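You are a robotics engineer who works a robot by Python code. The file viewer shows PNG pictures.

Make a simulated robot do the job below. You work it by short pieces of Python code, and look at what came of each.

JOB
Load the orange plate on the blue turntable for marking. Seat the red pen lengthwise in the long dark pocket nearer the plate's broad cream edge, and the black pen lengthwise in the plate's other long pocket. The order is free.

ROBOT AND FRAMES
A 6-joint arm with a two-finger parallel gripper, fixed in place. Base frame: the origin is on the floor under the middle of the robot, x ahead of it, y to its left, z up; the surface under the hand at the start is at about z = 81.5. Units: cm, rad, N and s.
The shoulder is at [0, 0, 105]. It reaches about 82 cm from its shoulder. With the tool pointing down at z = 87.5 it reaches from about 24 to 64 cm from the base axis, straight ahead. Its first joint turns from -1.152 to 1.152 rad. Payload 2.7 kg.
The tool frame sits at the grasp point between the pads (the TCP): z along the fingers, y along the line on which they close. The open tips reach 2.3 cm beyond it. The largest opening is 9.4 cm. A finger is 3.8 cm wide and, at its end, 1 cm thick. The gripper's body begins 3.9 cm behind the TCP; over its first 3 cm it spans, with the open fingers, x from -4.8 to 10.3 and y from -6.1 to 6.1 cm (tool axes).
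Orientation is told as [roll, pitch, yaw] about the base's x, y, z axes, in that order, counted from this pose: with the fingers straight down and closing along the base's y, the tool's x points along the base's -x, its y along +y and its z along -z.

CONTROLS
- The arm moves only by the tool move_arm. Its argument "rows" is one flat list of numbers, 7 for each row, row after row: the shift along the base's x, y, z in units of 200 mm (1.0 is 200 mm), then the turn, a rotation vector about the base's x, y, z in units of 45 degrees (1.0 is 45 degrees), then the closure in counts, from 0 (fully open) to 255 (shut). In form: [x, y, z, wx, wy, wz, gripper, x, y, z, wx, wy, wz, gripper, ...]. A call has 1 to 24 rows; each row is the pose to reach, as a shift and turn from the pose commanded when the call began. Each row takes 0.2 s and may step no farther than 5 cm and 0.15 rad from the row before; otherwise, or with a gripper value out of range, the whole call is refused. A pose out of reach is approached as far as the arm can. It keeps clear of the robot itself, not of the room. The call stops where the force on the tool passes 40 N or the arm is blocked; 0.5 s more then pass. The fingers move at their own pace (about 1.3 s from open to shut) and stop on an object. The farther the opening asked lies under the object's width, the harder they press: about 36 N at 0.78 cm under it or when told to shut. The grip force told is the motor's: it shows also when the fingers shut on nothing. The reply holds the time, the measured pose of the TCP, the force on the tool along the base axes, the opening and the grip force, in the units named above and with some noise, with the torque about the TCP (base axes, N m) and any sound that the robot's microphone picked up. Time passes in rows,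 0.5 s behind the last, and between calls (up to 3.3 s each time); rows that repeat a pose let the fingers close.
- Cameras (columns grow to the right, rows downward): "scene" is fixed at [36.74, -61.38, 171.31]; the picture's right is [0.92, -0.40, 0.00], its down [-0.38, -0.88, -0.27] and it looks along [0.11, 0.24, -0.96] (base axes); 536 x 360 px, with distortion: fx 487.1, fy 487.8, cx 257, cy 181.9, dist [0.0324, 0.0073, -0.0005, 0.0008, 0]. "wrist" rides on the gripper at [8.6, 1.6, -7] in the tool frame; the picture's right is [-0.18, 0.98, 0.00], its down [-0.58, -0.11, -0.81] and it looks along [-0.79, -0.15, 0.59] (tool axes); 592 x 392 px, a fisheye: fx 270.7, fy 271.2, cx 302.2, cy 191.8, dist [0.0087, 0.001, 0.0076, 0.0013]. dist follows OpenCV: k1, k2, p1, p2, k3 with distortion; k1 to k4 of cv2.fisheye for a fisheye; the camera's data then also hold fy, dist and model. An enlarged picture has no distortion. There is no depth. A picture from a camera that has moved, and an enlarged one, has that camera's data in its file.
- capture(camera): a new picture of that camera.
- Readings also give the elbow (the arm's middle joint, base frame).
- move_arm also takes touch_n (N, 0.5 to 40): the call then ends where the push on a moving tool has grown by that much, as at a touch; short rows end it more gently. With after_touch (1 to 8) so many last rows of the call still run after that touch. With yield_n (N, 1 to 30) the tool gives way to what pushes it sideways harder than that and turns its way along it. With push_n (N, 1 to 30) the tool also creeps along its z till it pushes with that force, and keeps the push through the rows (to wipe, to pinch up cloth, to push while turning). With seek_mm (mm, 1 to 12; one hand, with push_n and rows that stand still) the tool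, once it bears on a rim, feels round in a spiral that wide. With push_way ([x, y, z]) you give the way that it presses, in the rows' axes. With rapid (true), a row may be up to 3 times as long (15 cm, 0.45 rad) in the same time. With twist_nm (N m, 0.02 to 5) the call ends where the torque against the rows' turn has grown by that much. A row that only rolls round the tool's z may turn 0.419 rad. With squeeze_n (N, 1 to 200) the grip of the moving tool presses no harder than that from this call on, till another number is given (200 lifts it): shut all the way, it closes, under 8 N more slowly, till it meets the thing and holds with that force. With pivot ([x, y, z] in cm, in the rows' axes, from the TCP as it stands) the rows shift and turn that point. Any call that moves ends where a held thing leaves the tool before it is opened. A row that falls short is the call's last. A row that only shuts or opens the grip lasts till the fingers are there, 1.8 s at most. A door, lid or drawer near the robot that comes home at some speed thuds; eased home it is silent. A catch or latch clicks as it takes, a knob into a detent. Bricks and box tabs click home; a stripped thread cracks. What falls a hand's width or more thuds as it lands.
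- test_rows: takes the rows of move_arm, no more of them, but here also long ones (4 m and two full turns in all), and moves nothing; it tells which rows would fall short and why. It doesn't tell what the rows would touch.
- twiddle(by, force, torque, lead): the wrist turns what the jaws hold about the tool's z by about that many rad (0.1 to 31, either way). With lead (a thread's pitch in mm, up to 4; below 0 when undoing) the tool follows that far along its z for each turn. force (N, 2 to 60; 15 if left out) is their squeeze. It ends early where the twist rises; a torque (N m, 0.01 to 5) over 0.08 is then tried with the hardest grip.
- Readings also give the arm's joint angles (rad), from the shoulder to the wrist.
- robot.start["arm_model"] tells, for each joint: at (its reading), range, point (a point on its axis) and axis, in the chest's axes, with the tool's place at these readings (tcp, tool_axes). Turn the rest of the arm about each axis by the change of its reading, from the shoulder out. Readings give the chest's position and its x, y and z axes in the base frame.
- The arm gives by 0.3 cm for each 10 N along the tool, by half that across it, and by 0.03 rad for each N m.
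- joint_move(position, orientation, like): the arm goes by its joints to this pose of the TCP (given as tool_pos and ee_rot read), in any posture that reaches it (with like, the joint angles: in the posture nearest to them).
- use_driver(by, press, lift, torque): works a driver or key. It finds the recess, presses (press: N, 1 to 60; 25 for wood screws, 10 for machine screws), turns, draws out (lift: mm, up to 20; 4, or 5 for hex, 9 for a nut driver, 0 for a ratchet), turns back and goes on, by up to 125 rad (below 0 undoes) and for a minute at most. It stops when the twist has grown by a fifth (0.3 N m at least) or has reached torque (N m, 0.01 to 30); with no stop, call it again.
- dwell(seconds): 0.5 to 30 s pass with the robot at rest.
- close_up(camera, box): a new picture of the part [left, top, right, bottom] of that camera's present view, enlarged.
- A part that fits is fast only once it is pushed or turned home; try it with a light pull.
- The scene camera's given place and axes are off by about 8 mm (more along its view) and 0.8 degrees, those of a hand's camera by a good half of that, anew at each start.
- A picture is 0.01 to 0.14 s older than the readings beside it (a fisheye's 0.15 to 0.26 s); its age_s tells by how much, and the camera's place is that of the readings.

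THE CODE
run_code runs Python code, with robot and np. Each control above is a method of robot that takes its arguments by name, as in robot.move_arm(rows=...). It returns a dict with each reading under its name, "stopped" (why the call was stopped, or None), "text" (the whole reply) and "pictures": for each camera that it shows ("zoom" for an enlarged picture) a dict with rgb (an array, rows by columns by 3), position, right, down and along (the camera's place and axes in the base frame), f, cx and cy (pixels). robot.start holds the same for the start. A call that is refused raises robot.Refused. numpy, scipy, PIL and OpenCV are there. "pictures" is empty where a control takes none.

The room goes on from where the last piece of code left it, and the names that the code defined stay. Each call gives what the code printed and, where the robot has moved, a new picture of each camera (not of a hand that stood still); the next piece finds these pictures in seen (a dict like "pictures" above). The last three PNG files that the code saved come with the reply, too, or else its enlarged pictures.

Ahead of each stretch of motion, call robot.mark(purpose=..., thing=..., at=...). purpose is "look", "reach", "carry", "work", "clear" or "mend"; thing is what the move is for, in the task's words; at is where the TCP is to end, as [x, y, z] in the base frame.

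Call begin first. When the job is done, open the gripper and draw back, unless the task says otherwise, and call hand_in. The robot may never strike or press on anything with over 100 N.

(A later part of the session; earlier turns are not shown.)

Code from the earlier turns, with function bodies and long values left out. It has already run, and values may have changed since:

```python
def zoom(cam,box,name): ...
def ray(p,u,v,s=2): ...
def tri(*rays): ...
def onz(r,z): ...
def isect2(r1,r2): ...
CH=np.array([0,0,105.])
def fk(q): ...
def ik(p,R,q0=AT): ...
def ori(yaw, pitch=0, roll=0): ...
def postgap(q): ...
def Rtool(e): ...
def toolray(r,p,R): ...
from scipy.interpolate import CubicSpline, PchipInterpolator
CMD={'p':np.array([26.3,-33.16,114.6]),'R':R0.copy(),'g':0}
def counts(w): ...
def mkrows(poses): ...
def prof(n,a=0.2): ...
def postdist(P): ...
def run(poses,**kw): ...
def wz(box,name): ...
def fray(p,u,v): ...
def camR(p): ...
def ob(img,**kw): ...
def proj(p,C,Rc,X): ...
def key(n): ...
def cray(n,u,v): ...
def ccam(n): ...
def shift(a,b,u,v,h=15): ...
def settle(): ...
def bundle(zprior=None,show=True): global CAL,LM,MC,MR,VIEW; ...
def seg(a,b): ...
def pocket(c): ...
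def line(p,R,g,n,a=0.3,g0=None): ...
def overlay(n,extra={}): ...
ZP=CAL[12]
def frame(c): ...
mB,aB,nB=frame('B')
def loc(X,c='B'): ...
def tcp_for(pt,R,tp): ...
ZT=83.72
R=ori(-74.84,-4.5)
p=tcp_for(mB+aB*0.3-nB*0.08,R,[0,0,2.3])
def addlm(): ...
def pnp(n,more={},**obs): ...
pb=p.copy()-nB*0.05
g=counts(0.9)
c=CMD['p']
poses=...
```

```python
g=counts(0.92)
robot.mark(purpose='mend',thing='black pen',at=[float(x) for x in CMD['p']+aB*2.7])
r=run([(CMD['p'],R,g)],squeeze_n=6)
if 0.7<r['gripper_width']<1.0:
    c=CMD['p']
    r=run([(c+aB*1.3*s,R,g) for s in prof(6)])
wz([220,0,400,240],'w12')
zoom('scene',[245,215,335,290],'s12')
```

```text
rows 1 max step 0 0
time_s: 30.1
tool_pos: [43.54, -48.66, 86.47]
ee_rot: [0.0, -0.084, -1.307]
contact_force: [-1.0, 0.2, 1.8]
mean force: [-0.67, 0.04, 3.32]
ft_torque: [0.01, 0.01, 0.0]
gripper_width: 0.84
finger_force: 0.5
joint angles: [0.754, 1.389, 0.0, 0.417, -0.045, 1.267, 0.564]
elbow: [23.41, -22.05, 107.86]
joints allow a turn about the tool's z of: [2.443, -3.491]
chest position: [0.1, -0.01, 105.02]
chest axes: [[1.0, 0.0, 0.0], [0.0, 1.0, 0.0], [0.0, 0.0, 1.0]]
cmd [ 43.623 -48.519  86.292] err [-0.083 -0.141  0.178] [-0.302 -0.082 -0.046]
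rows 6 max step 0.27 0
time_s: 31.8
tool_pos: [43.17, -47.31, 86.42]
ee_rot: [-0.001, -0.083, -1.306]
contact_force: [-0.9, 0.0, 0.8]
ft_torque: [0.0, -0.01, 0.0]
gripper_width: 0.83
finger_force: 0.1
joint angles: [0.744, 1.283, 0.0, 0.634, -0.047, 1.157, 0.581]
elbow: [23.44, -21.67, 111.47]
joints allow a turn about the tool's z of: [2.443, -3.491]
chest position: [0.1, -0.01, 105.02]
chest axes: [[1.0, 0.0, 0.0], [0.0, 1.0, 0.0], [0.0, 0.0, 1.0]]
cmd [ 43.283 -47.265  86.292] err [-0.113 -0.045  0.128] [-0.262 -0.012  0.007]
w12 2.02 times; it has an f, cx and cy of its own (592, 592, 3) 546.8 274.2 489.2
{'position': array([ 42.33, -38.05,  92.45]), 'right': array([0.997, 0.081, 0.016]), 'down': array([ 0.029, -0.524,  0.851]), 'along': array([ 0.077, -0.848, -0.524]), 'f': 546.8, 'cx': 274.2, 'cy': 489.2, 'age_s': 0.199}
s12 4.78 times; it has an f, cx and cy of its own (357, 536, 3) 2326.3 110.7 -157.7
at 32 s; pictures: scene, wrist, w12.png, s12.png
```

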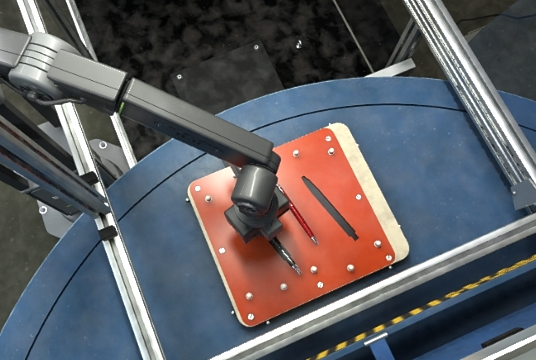

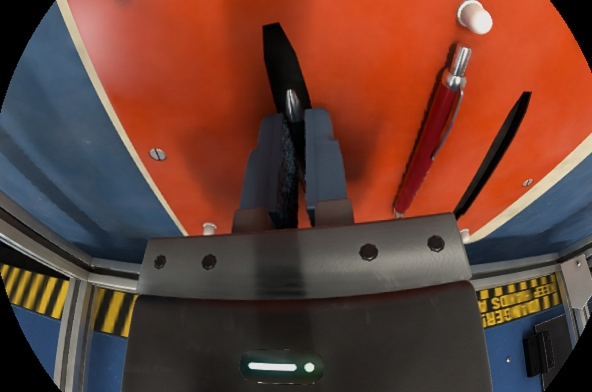

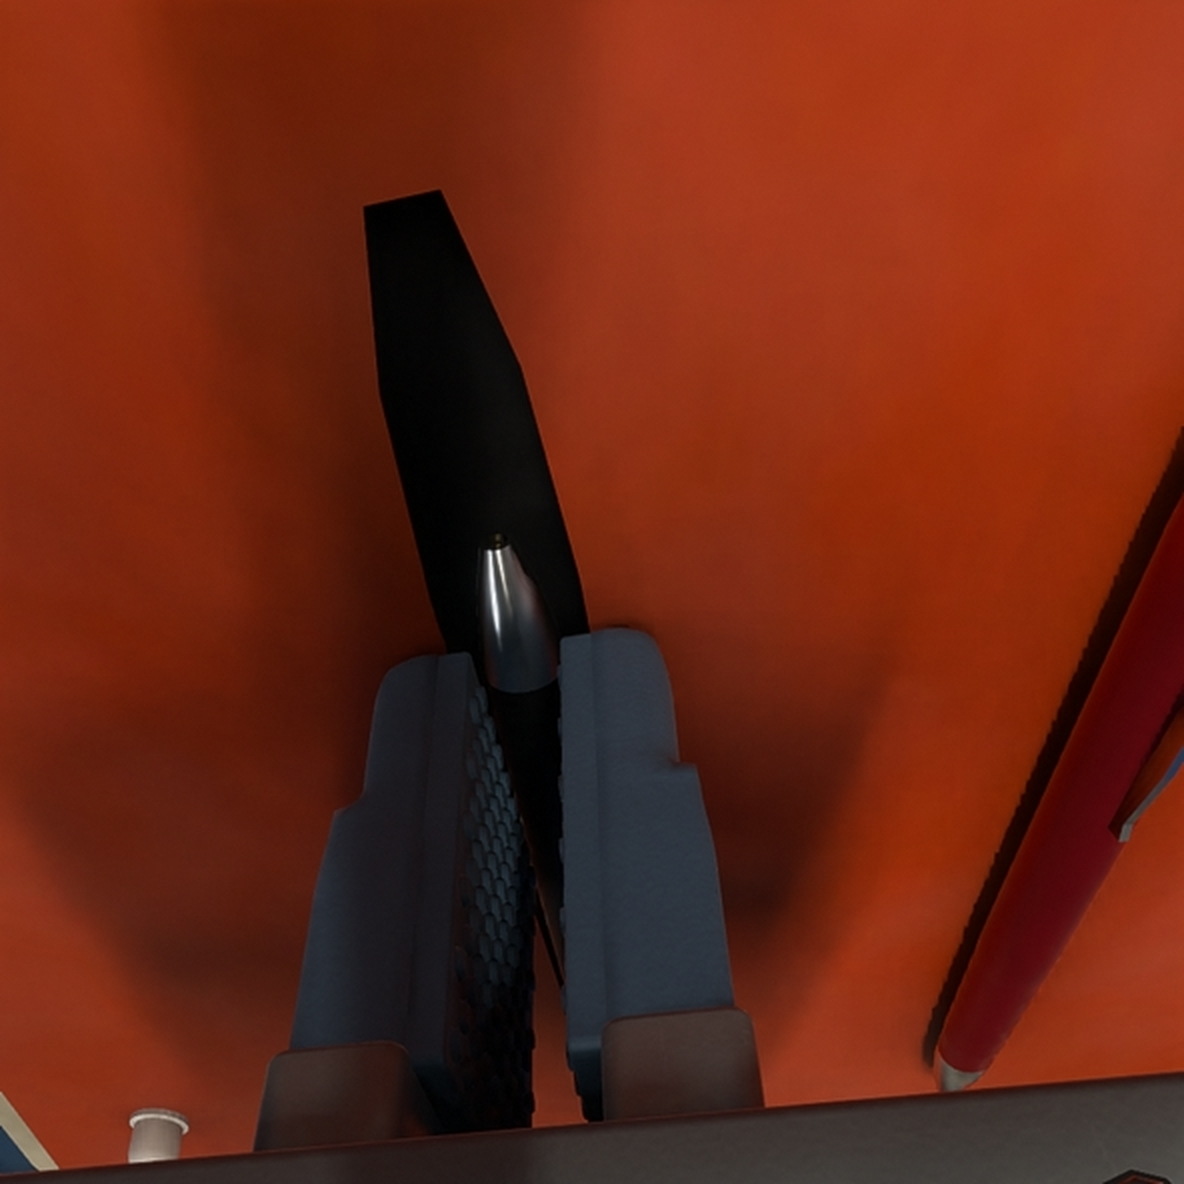

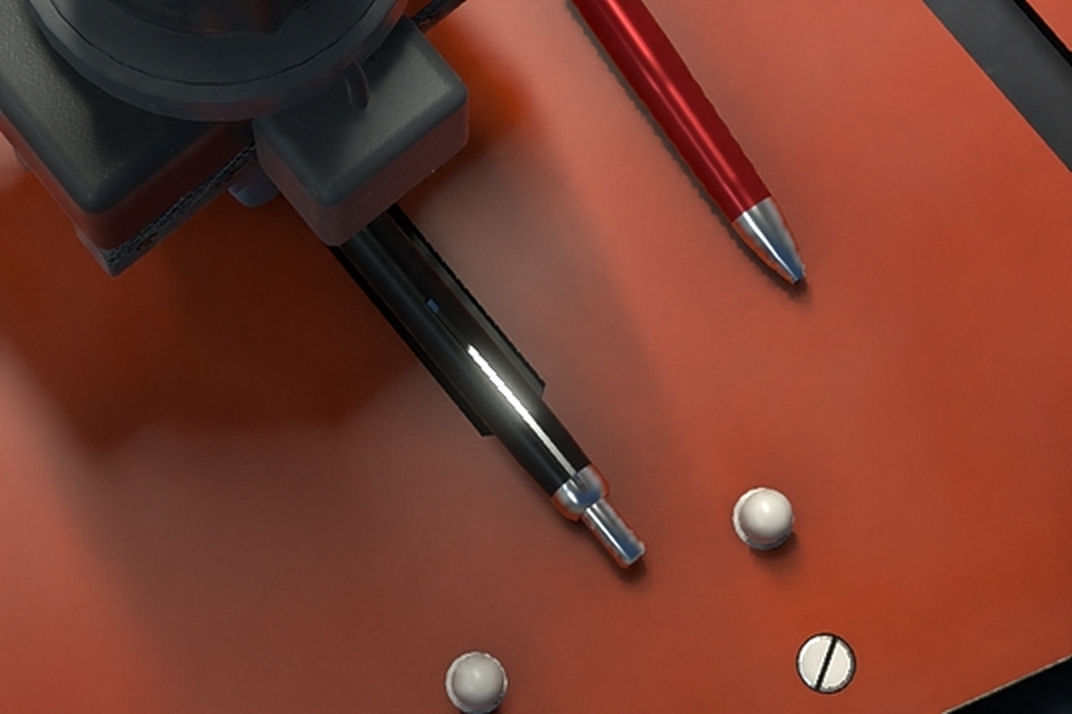

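```python
print('button',loc(onz(cray('s12',634,559),ZP+0.72)))
CF=np.array([1.9,0,2.3]);CBK=np.array([-1.9,0,2.3])
def cpose(s,n,h,pit,c='B',yaw=-74.84,tp=CF):
    m,a,nn=frame(c);X=m+a*s+nn*n;X[2]=ZT+h;R=ori(yaw,pit);return X-R@tp,R
cur=loc(CMD['p']+CMD['R']@CF);cur[2]+=ZP-ZT;print(cur)
g=counts(2.4)
K=np.array([[cur[0],cur[1],cur[2],-4.5],[2.6,-0.1,0.6,-7],[-2.5,-0.1,0.8,-21],[-5.2,-0.08,0.4,-27]])
poses=[(*cpose(*k),g) for k in PchipInterpolator([0,0.25,0.7,1],K)(prof(11,0.3))]
print([round(float(np.linalg.norm(p_-17.2*R_[:,2]-CH)),1) for p_,R_,_ in poses])
t=robot.test_rows(rows=mkrows(poses))['text'];print(t)
if 'every row' in t:
    robot.mark(purpose='mend',thing='black pen',at=[float(x) for x in cpose(-5.2,-0.08,0,-27)[0]])
    r=run([(CMD['p'],CMD['R'],g)]+poses)
    r=run([(*cpose(-5.2,-0.08,h,-27),g) for h in np.arange(0.32,-0.5,-0.08)],touch_n=2)
    wz([200,0,420,240],'w13');overlay('w13')
    zoom('scene',[245,215,335,290],'s13')
```

```text
button [-9.771  0.136  0.72 ]
[ 3.494 -0.13   0.13 ]
[62.9, 62.9, 62.9, 62.9, 63.0, 63.1, 63.3, 63.5, 63.7, 63.9, 64.0]
rows 11 max step 1.5 0.083
every row is in reach
rows 12 max step 1.5 0.083
time_s: 35.2
tool_pos: [45.1, -54.56, 87.11]
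ee_rot: [0.0, -0.471, -1.306]
contact_force: [-0.2, -0.6, -1.3]
ft_torque: [-0.04, -0.03, 0.01]
gripper_width: 2.43
finger_force: 0.1
joint angles: [0.757, 1.372, 0.0, 0.525, -0.318, 0.862, 0.71]
elbow: [23.19, -22.14, 108.37]
joints allow a turn about the tool's z of: [2.269, -3.665]
chest position: [0.1, -0.01, 105.02]
chest axes: [[1.0, 0.0, 0.0], [0.0, 1.0, 0.0], [0.0, 0.0, 1.0]]
cmd [ 45.229 -54.641  87.032] err [-0.129  0.081  0.078] [0.013 0.004 0.012]
rows 11 max step 0.08 0
time_s: 37.0
tool_pos: [45.25, -54.6, 86.71]
ee_rot: [0.0, -0.471, -1.306]
contact_force: [-0.5, 0.5, 0.8]
ft_torque: [0.05, 0.01, -0.01]
gripper_width: 2.43
finger_force: 0.2
joint angles: [0.757, 1.393, 0.0, 0.494, -0.314, 0.871, 0.707]
elbow: [23.19, -22.1, 107.77]
joints allow a turn about the tool's z of: [2.269, -3.665]
chest position: [0.1, -0.01, 105.02]
chest axes: [[1.0, 0.0, 0.0], [0.0, 1.0, 0.0], [0.0, 0.0, 1.0]]
stopped in row 7: the force on the tool changed by as much as was asked; the commanded pose now lies on the row's line, as far along as the tool got
cmd [ 45.25 -54.6   86.71] err [0. 0. 0.] [0. 0. 0.]
w13 1.97 times; it has an f, cx and cy of its own (592, 592, 3) 533.6 273.2 489.7
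{'position': array([ 43.87, -43.81,  88.89]), 'right': array([0.992, 0.1  , 0.083]), 'down': array([-0.065, -0.177,  0.982]), 'along': array([ 0.113, -0.979, -0.169]), 'f': 533.6, 'cx': 273.2, 'cy': 489.7, 'age_s': 0.186}
BH0 465 698; BH1 593 679; BS0 510 735; BS1 582 725; S6 675 845; bT 22 763; rT 1002 726; 
s13 4.78 times; it has an f, cx and cy of its own (357, 536, 3) 2326.3 110.7 -157.7
at 37 s; pictures: scene, wrist, w13.png, s13.png
```

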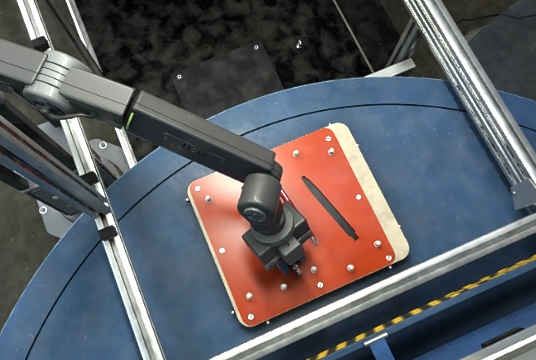

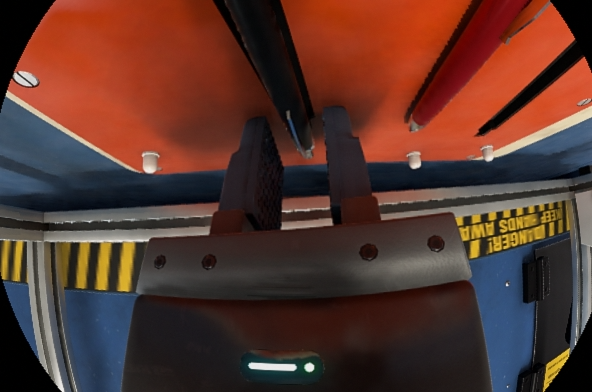

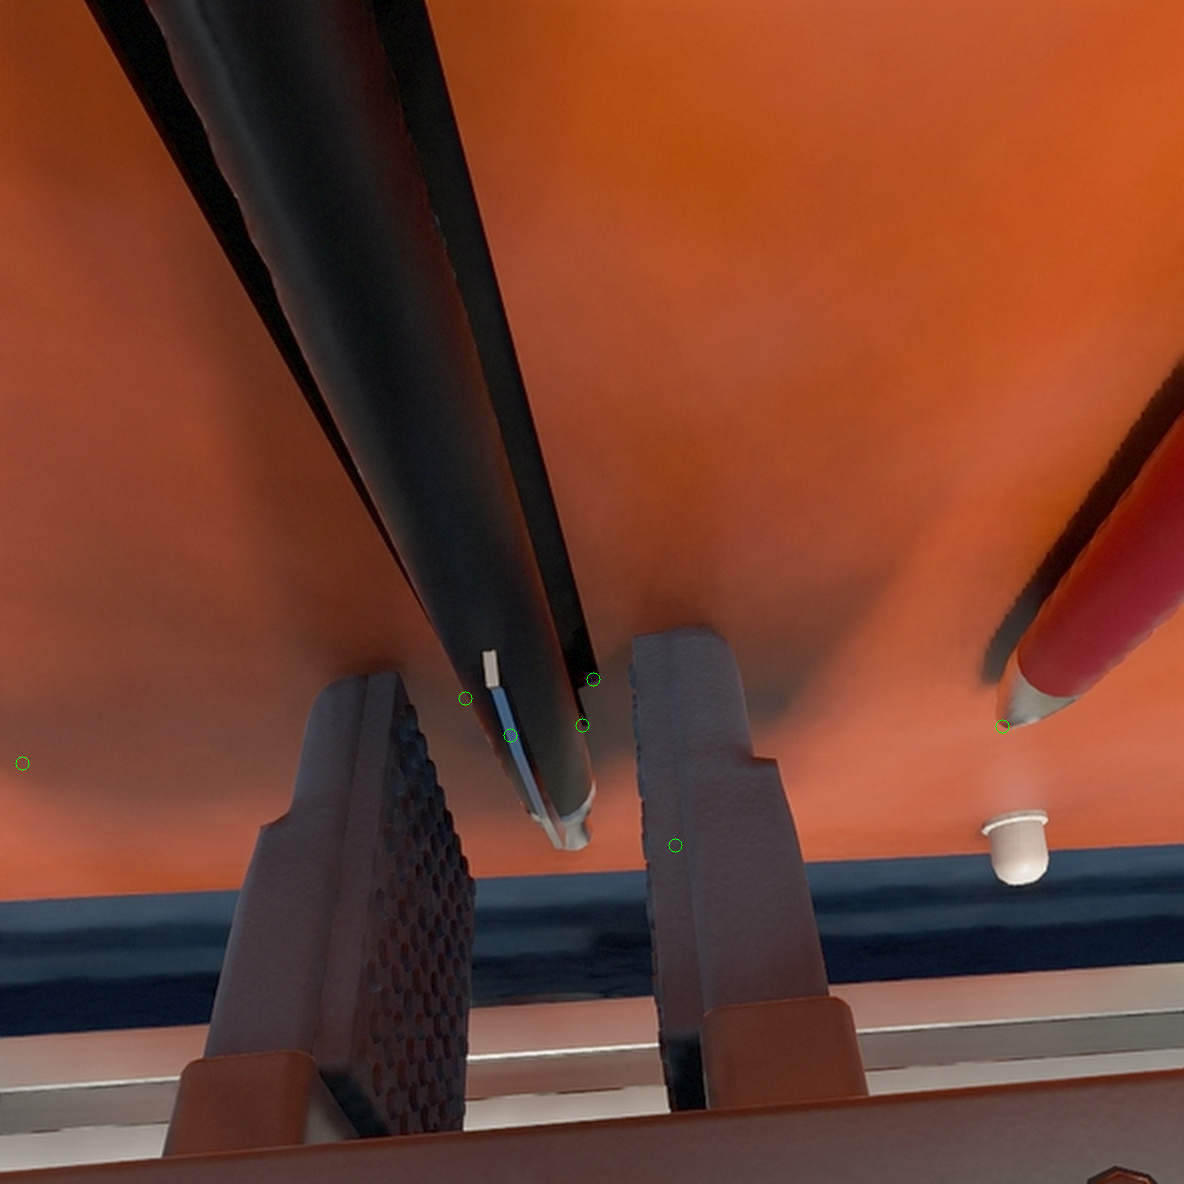

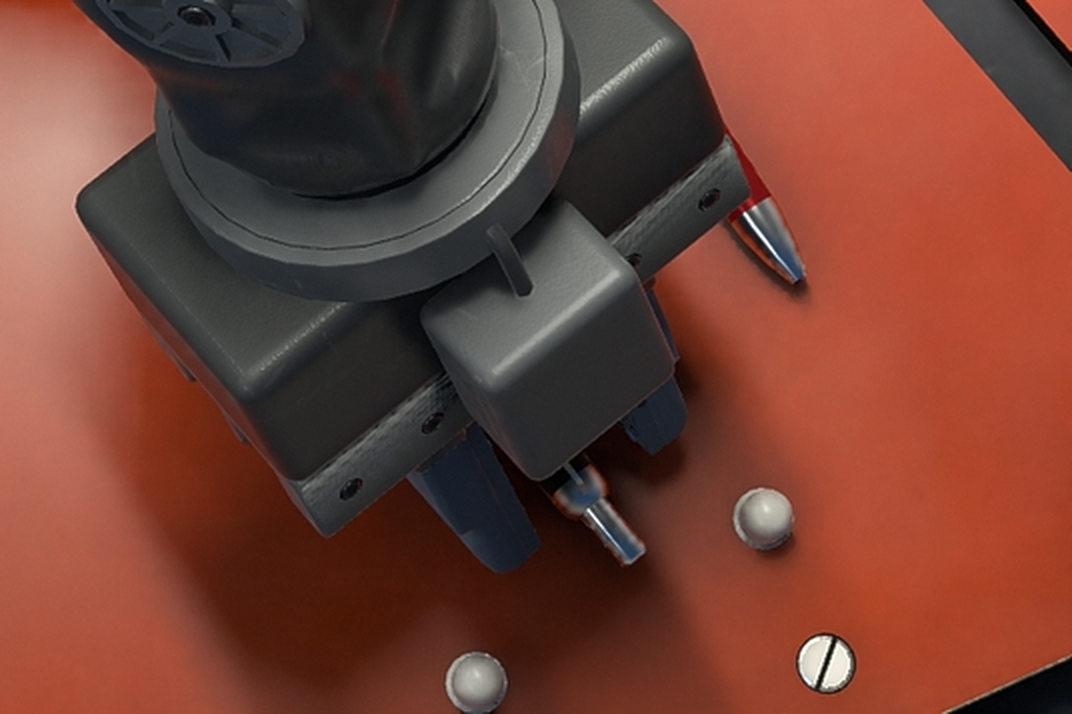

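```python
CMD['p'],CMD['R']=cpose(-5.2,-0.08,0,-27)
robot.mark(purpose='mend',thing='black pen',at=[float(x) for x in cpose(-2.5,-0.05,0.05,-27)[0]])
a=cpose(-5.2,-0.05,0.03,-27)
r=run([(*a,CMD['g']),(*a,255)],squeeze_n=4)
if r['gripper_width']>0.9:
    r=run([(*cpose(-5.2+2.65*s,-0.05,0.03+0.04*min(1,4*s),-27),255) for s in prof(9)],touch_n=4)
wz([200,0,420,240],'w14')
zoom('scene',[245,215,335,290],'s14')
```

```text
rows 2 max step 0.04 0
time_s: 38.5
tool_pos: [45.17, -54.52, 86.88]
ee_rot: [0.0, -0.471, -1.306]
contact_force: [0.3, 0.5, 0.3]
ft_torque: [0.04, -0.01, 0.02]
gripper_width: 1.04
finger_force: 7.0
joint angles: [0.757, 1.391, 0.0, 0.496, -0.314, 0.873, 0.705]
elbow: [23.19, -22.1, 107.77]
joints allow a turn about the tool's z of: [2.269, -3.665]
chest position: [0.1, -0.01, 105.02]
chest axes: [[1.0, 0.0, 0.0], [0.0, 1.0, 0.0], [0.0, 0.0, 1.0]]
cmd [ 45.2   -54.649  86.662] err [-0.03   0.129  0.218] [0.013 0.004 0.012]
rows 9 max step 0.37 0
time_s: 40.7
tool_pos: [44.47, -52.11, 86.68]
ee_rot: [0.0, -0.471, -1.306]
contact_force: [0.0, 0.6, 0.7]
ft_torque: [-0.02, 0.0, 0.03]
gripper_width: 1.05
finger_force: 4.4
joint angles: [0.737, 1.216, 0.0, 0.857, -0.387, 0.702, 0.822]
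elbow: [23.19, -20.82, 113.44]
joints allow a turn about the tool's z of: [2.094, -3.84]
chest position: [0.1, -0.01, 105.02]
chest axes: [[1.0, 0.0, 0.0], [0.0, 1.0, 0.0], [0.0, 0.0, 1.0]]
cmd [ 44.507 -52.092  86.702] err [-0.037 -0.018 -0.022] [0.013 0.004 0.012]
w14 1.97 times; it has an f, cx and cy of its own (592, 592, 3) 533.6 273.2 489.7
{'position': array([ 43.2 , -41.08,  89.03]), 'right': array([0.992, 0.097, 0.084]), 'down': array([-0.066, -0.177,  0.982]), 'along': array([ 0.11 , -0.979, -0.169]), 'f': 533.6, 'cx': 273.2, 'cy': 489.7, 'age_s': 0.177}
s14 4.78 times; it has an f, cx and cy of its own (357, 536, 3) 2326.3 110.7 -157.7
at 41 s; pictures: scene, wrist, w14.png, s14.png
```

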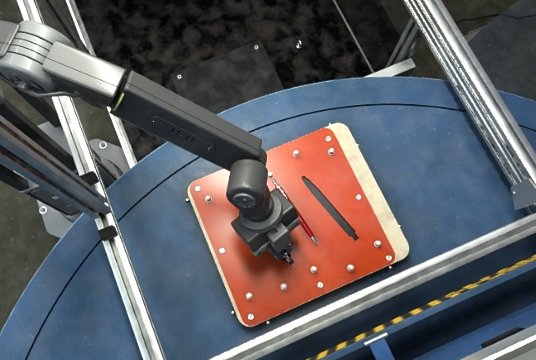

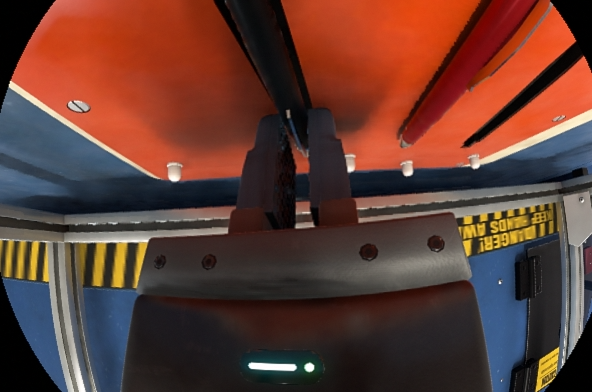

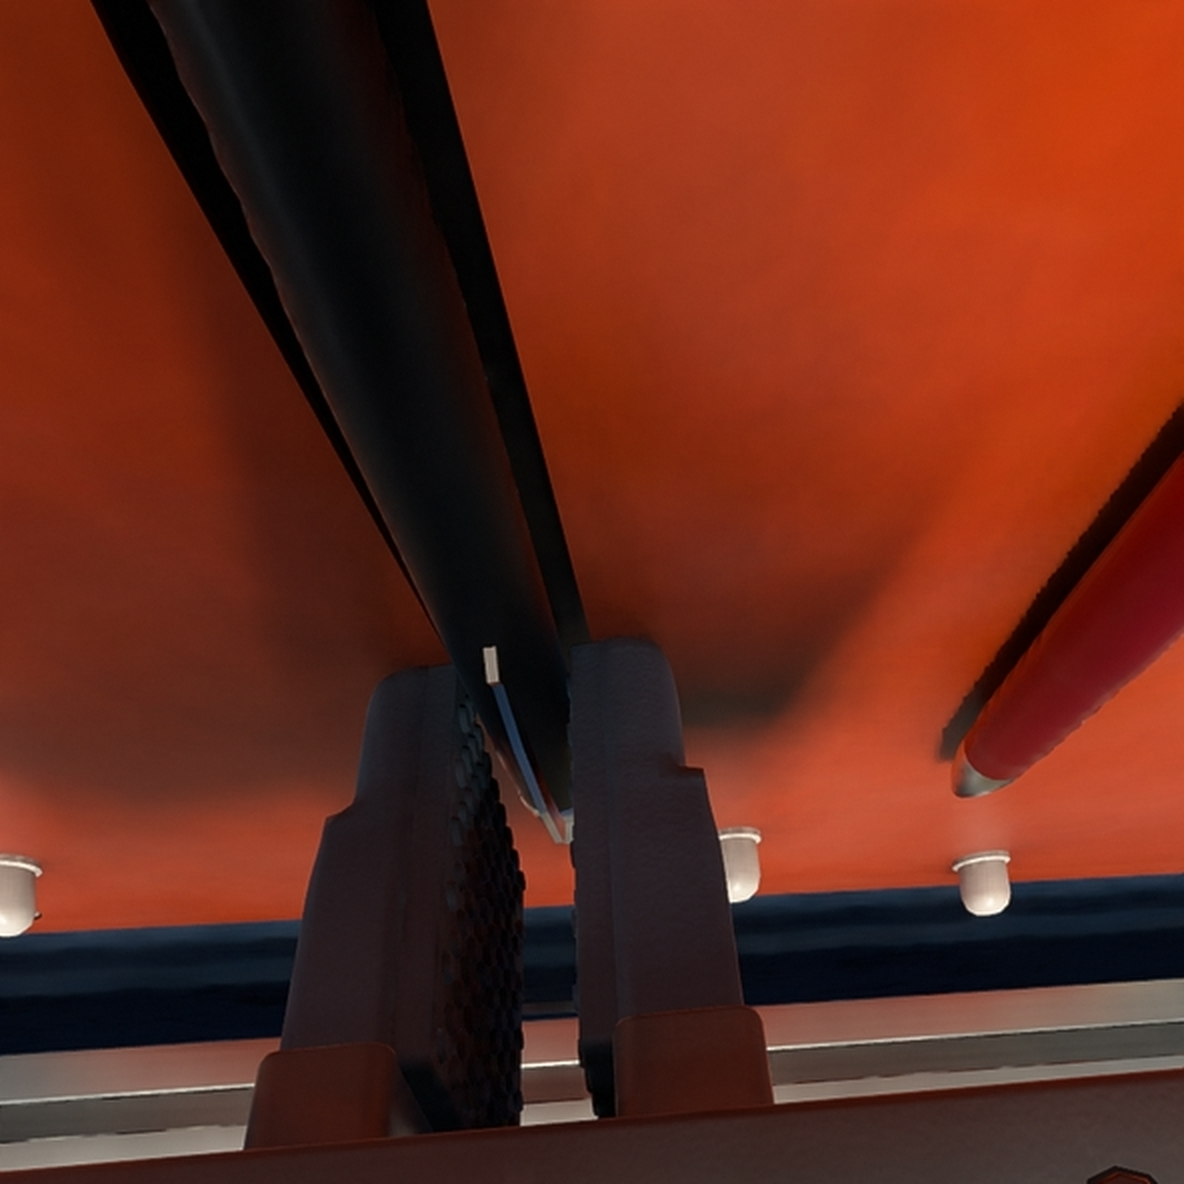

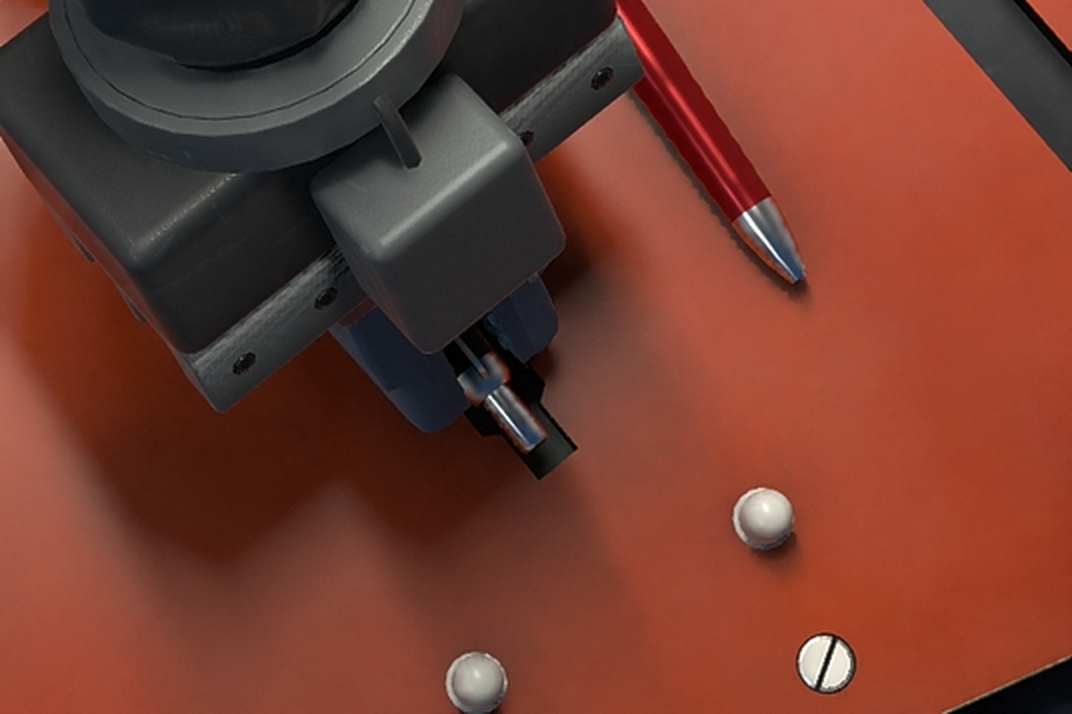

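```python
mr,ar_,_=seg(LM['rB'],LM['rT']);print(mr,ar_)
ur=np.array([np.cos(np.radians(ar_)),np.sin(np.radians(ar_)),0])
def xp(x,y,z,yaw,pit,tp=CF,roll=0):
    R=ori(yaw,pit,roll);return np.array([x,y,z])-R@tp,R
c0=CMD['p']+CMD['R']@CF;G=mr-0.7*ur;g=counts(2.4)
robot.mark(purpose='clear',thing='black pen',at=[float(x) for x in CMD['p']+[0,0,1.5]])
r=run([(CMD['p'],CMD['R'],g)]+[(CMD['p']+[0,0,h],CMD['R'],g) for h in (0.3,1.0,1.7)])
zoom('scene',[245,215,335,290],'s15')
K=np.array([[c0[0],c0[1],c0[2]+1.7,-74.84,-27],[47.3,-49.3,ZT+2.7,-78,-27],[G[0],G[1],ZT+2.0,ar_,-27]])
poses=[(*xp(*k),g) for k in CubicSpline([0,0.55,1],K)(prof(6,0.3))]
robot.mark(purpose='reach',thing='red pen',at=[float(x) for x in xp(G[0],G[1],ZT,ar_,-27)[0]])
r=run(poses)
settle()
wz([180,0,420,240],'w15');overlay('w15')
zoom('scene',[220,190,330,275],'s15b')
```

```text
[ 49.92  -48.109  84.362] -80.6781839979854
rows 4 max step 0.7 0
time_s: 42.5
tool_pos: [44.5, -52.03, 88.37]
ee_rot: [0.0, -0.468, -1.304]
contact_force: [-0.2, 0.0, -0.4]
ft_torque: [0.01, 0.0, 0.0]
gripper_width: 2.38
finger_force: 0.2
joint angles: [0.737, 1.189, 0.0, 0.855, -0.374, 0.731, 0.805]
elbow: [22.68, -20.55, 114.43]
joints allow a turn about the tool's z of: [2.094, -3.665]
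chest position: [0.1, -0.01, 105.02]
chest axes: [[1.0, 0.0, 0.0], [0.0, 1.0, 0.0], [0.0, 0.0, 1.0]]
cmd [ 44.507 -52.092  88.402] err [-0.007  0.062 -0.032] [0.179 0.049 0.126]
s15 4.78 times; it has an f, cx and cy of its own (357, 536, 3) 2326.3 110.7 -157.7
rows 6 max step 1.62 0.024
time_s: 43.9
tool_pos: [49.84, -47.99, 88.63]
ee_rot: [0.0, -0.468, -1.406]
contact_force: [0.5, 0.7, -0.3]
ft_torque: [-0.01, 0.01, 0.02]
gripper_width: 2.38
finger_force: 0.1
joint angles: [0.623, 1.285, 0.0, 0.665, -0.422, 0.894, 1.002]
elbow: [25.51, -18.29, 111.46]
joints allow a turn about the tool's z of: [1.92, -4.014]
chest position: [0.1, -0.01, 105.02]
chest axes: [[1.0, 0.0, 0.0], [0.0, 1.0, 0.0], [0.0, 0.0, 1.0]]
cmd [ 49.911 -48.058  88.632] err [-0.071  0.068 -0.002] [0.183 0.03  0.12 ]
{'time_s': 44.4, 'tool_pos': [49.82, -48.04, 88.66], 'ee_rot': [0.0, -0.47, -1.406], 'contact_force': [-0.4, -0.9, 0.2], 'gripper_width': 2.38, 'finger_force': 0.1}
w15 1.89 times; it has an f, cx and cy of its own (592, 592, 3) 512.7 302.2 483.3
{'position': array([ 49.62, -37.17,  90.89]), 'right': array([ 0.996, -0.001,  0.084]), 'down': array([-0.083, -0.17 ,  0.982]), 'along': array([ 0.014, -0.985, -0.17 ]), 'f': 512.7, 'cx': 302.2, 'cy': 483.3, 'age_s': 0.178}
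BH0 301 768; BH1 375 754; BS0 349 786; BS1 392 779; RH0 941 732; RH1 1020 718; RS0 953 751; RS1 998 744; S5 1042 814; S6 533 848; bT 33 820; rT 649 771; RU0 1045 186; RV0 996 376; RV1 1159 335; 
s15b 4.21 times; it has an f, cx and cy of its own (357, 536, 3) 2053.0 192.3 -34.1
at 44 s; pictures: scene, wrist, s15.png, w15.png, s15b.png
```

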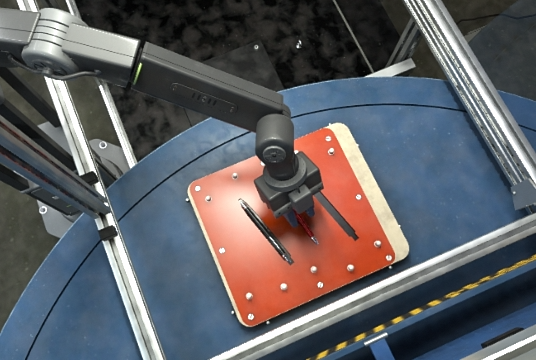

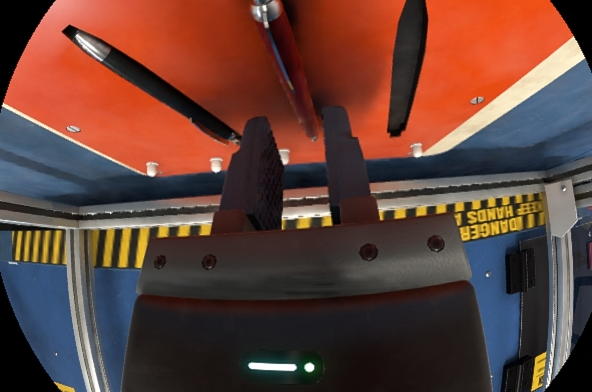

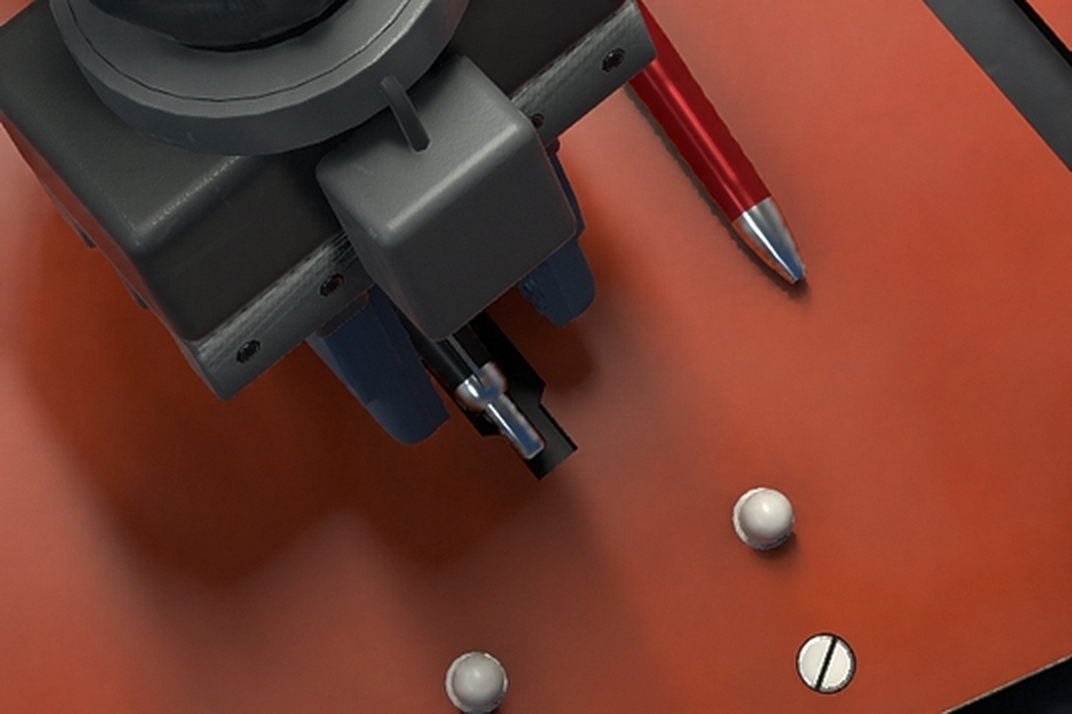

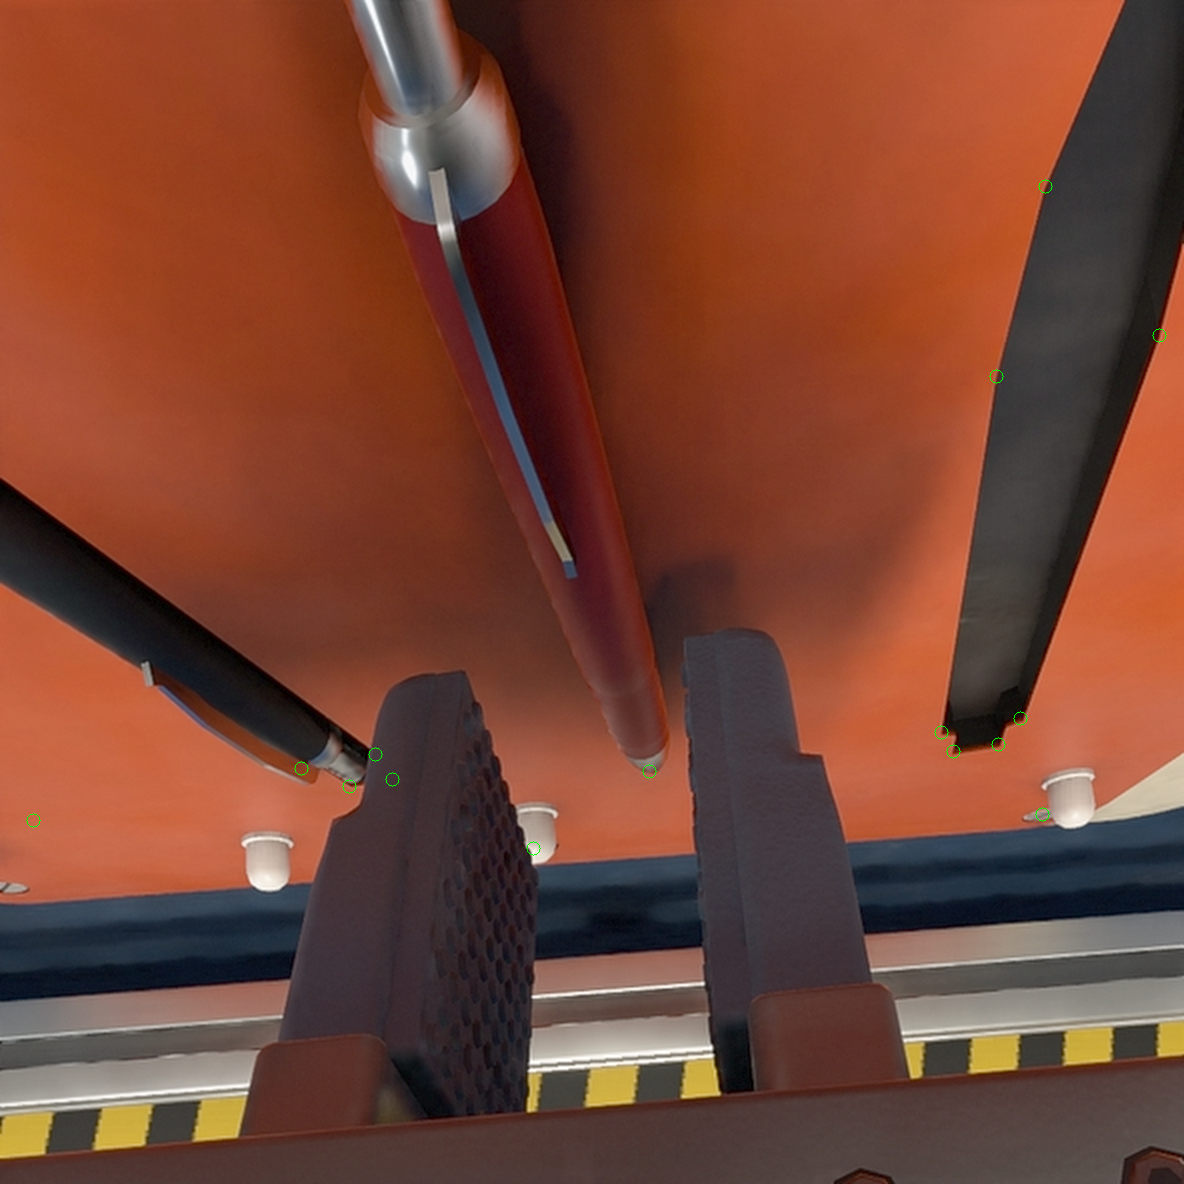

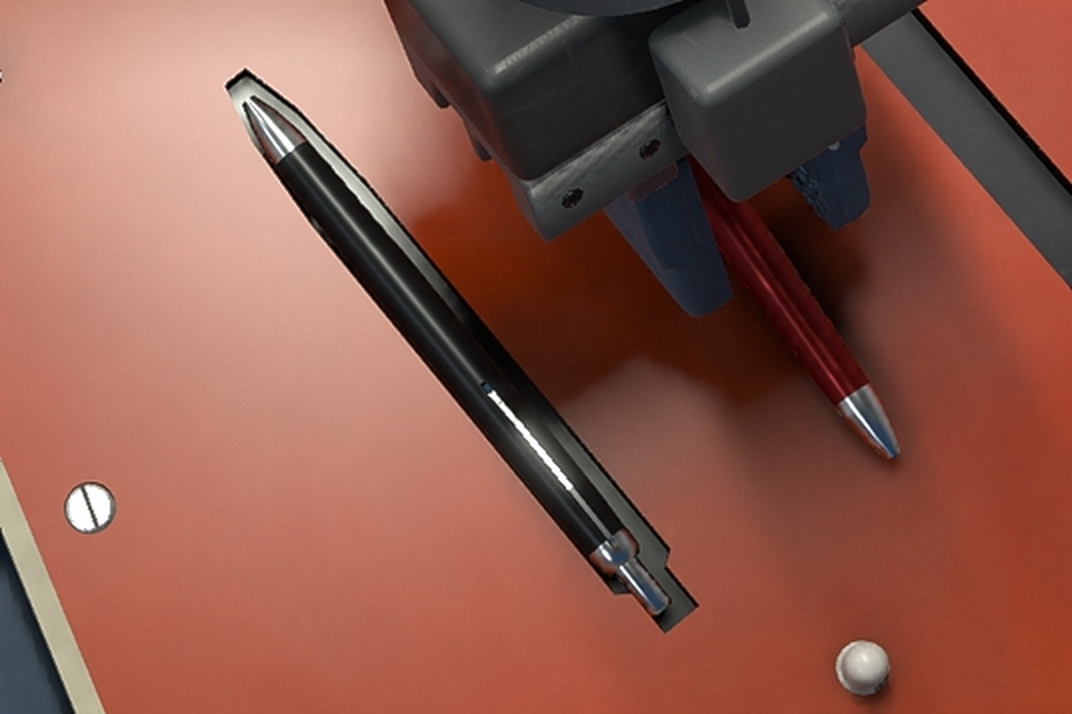

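```python
wz([50,10,250,160],'w15c')
wz([55,15,125,75],'w15d')
robot.mark(purpose='reach',thing='red pen',at=[float(x) for x in xp(G[0],G[1],ZT,ar_,-27)[0]])
hs=[1.75,1.3,0.85,0.5,0.3,0.18,0.1,0.02,-0.06,-0.14,-0.22,-0.3]
r=run([(*xp(G[0],G[1],ZT+h,ar_,-27),g) for h in hs],touch_n=2)
wz([180,0,420,240],'w16');overlay('w16')
```

```text
w15c 1.50 times; it has an f, cx and cy of its own (592, 592, 3) 406.5 671.5 561.7
{'position': array([ 49.62, -37.17,  90.89]), 'right': array([ 0.996, -0.001,  0.084]), 'down': array([-0.083, -0.17 ,  0.982]), 'along': array([ 0.014, -0.985, -0.17 ]), 'f': 406.5, 'cx': 671.5, 'cy': 561.7, 'age_s': 0.178}
w15d 2.93 times; it has an f, cx and cy of its own (592, 592, 3) 793.7 1244.6 955.0
{'position': array([ 49.62, -37.17,  90.89]), 'right': array([ 0.996, -0.001,  0.084]), 'down': array([-0.083, -0.17 ,  0.982]), 'along': array([ 0.014, -0.985, -0.17 ]), 'f': 793.7, 'cx': 1244.6, 'cy': 955.0, 'age_s': 0.178}
rows 12 max step 0.45 0
time_s: 47.0
tool_pos: [49.91, -48.02, 86.69]
ee_rot: [0.0, -0.468, -1.405]
contact_force: [-0.1, 0.6, 0.6]
ft_torque: [0.01, 0.02, -0.02]
gripper_width: 2.38
finger_force: 0.0
joint angles: [0.623, 1.319, 0.0, 0.656, -0.429, 0.867, 1.014]
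elbow: [25.77, -18.53, 110.25]
joints allow a turn about the tool's z of: [1.92, -4.014]
chest position: [0.1, -0.01, 105.02]
chest axes: [[1.0, 0.0, 0.0], [0.0, 1.0, 0.0], [0.0, 0.0, 1.0]]
stopped in row 10: the force on the tool changed by as much as was asked; the commanded pose now lies on the row's line, as far along as the tool got
cmd [ 49.91 -48.02  86.69] err [0. 0. 0.] [0. 0. 0.]
w16 1.89 times; it has an f, cx and cy of its own (592, 592, 3) 512.7 302.2 483.3
{'position': array([ 49.55, -37.16,  88.8 ]), 'right': array([0.996, 0.001, 0.084]), 'down': array([-0.083, -0.17 ,  0.982]), 'along': array([ 0.015, -0.985, -0.17 ]), 'f': 512.7, 'cx': 302.2, 'cy': 483.3, 'age_s': 0.185}
BH0 308 874; BH1 383 862; BS0 356 887; BS1 400 880; RH0 958 833; RH1 1039 820; RS0 969 846; RS1 1015 840; S5 1056 893; S6 541 929; S7 0 973; bT 34 930; rB 373 203; rT 662 879; RU0 1093 411; RV0 1033 560;
at 47 s; pictures: scene, wrist, w15c.png, w15d.png, w16.png
```

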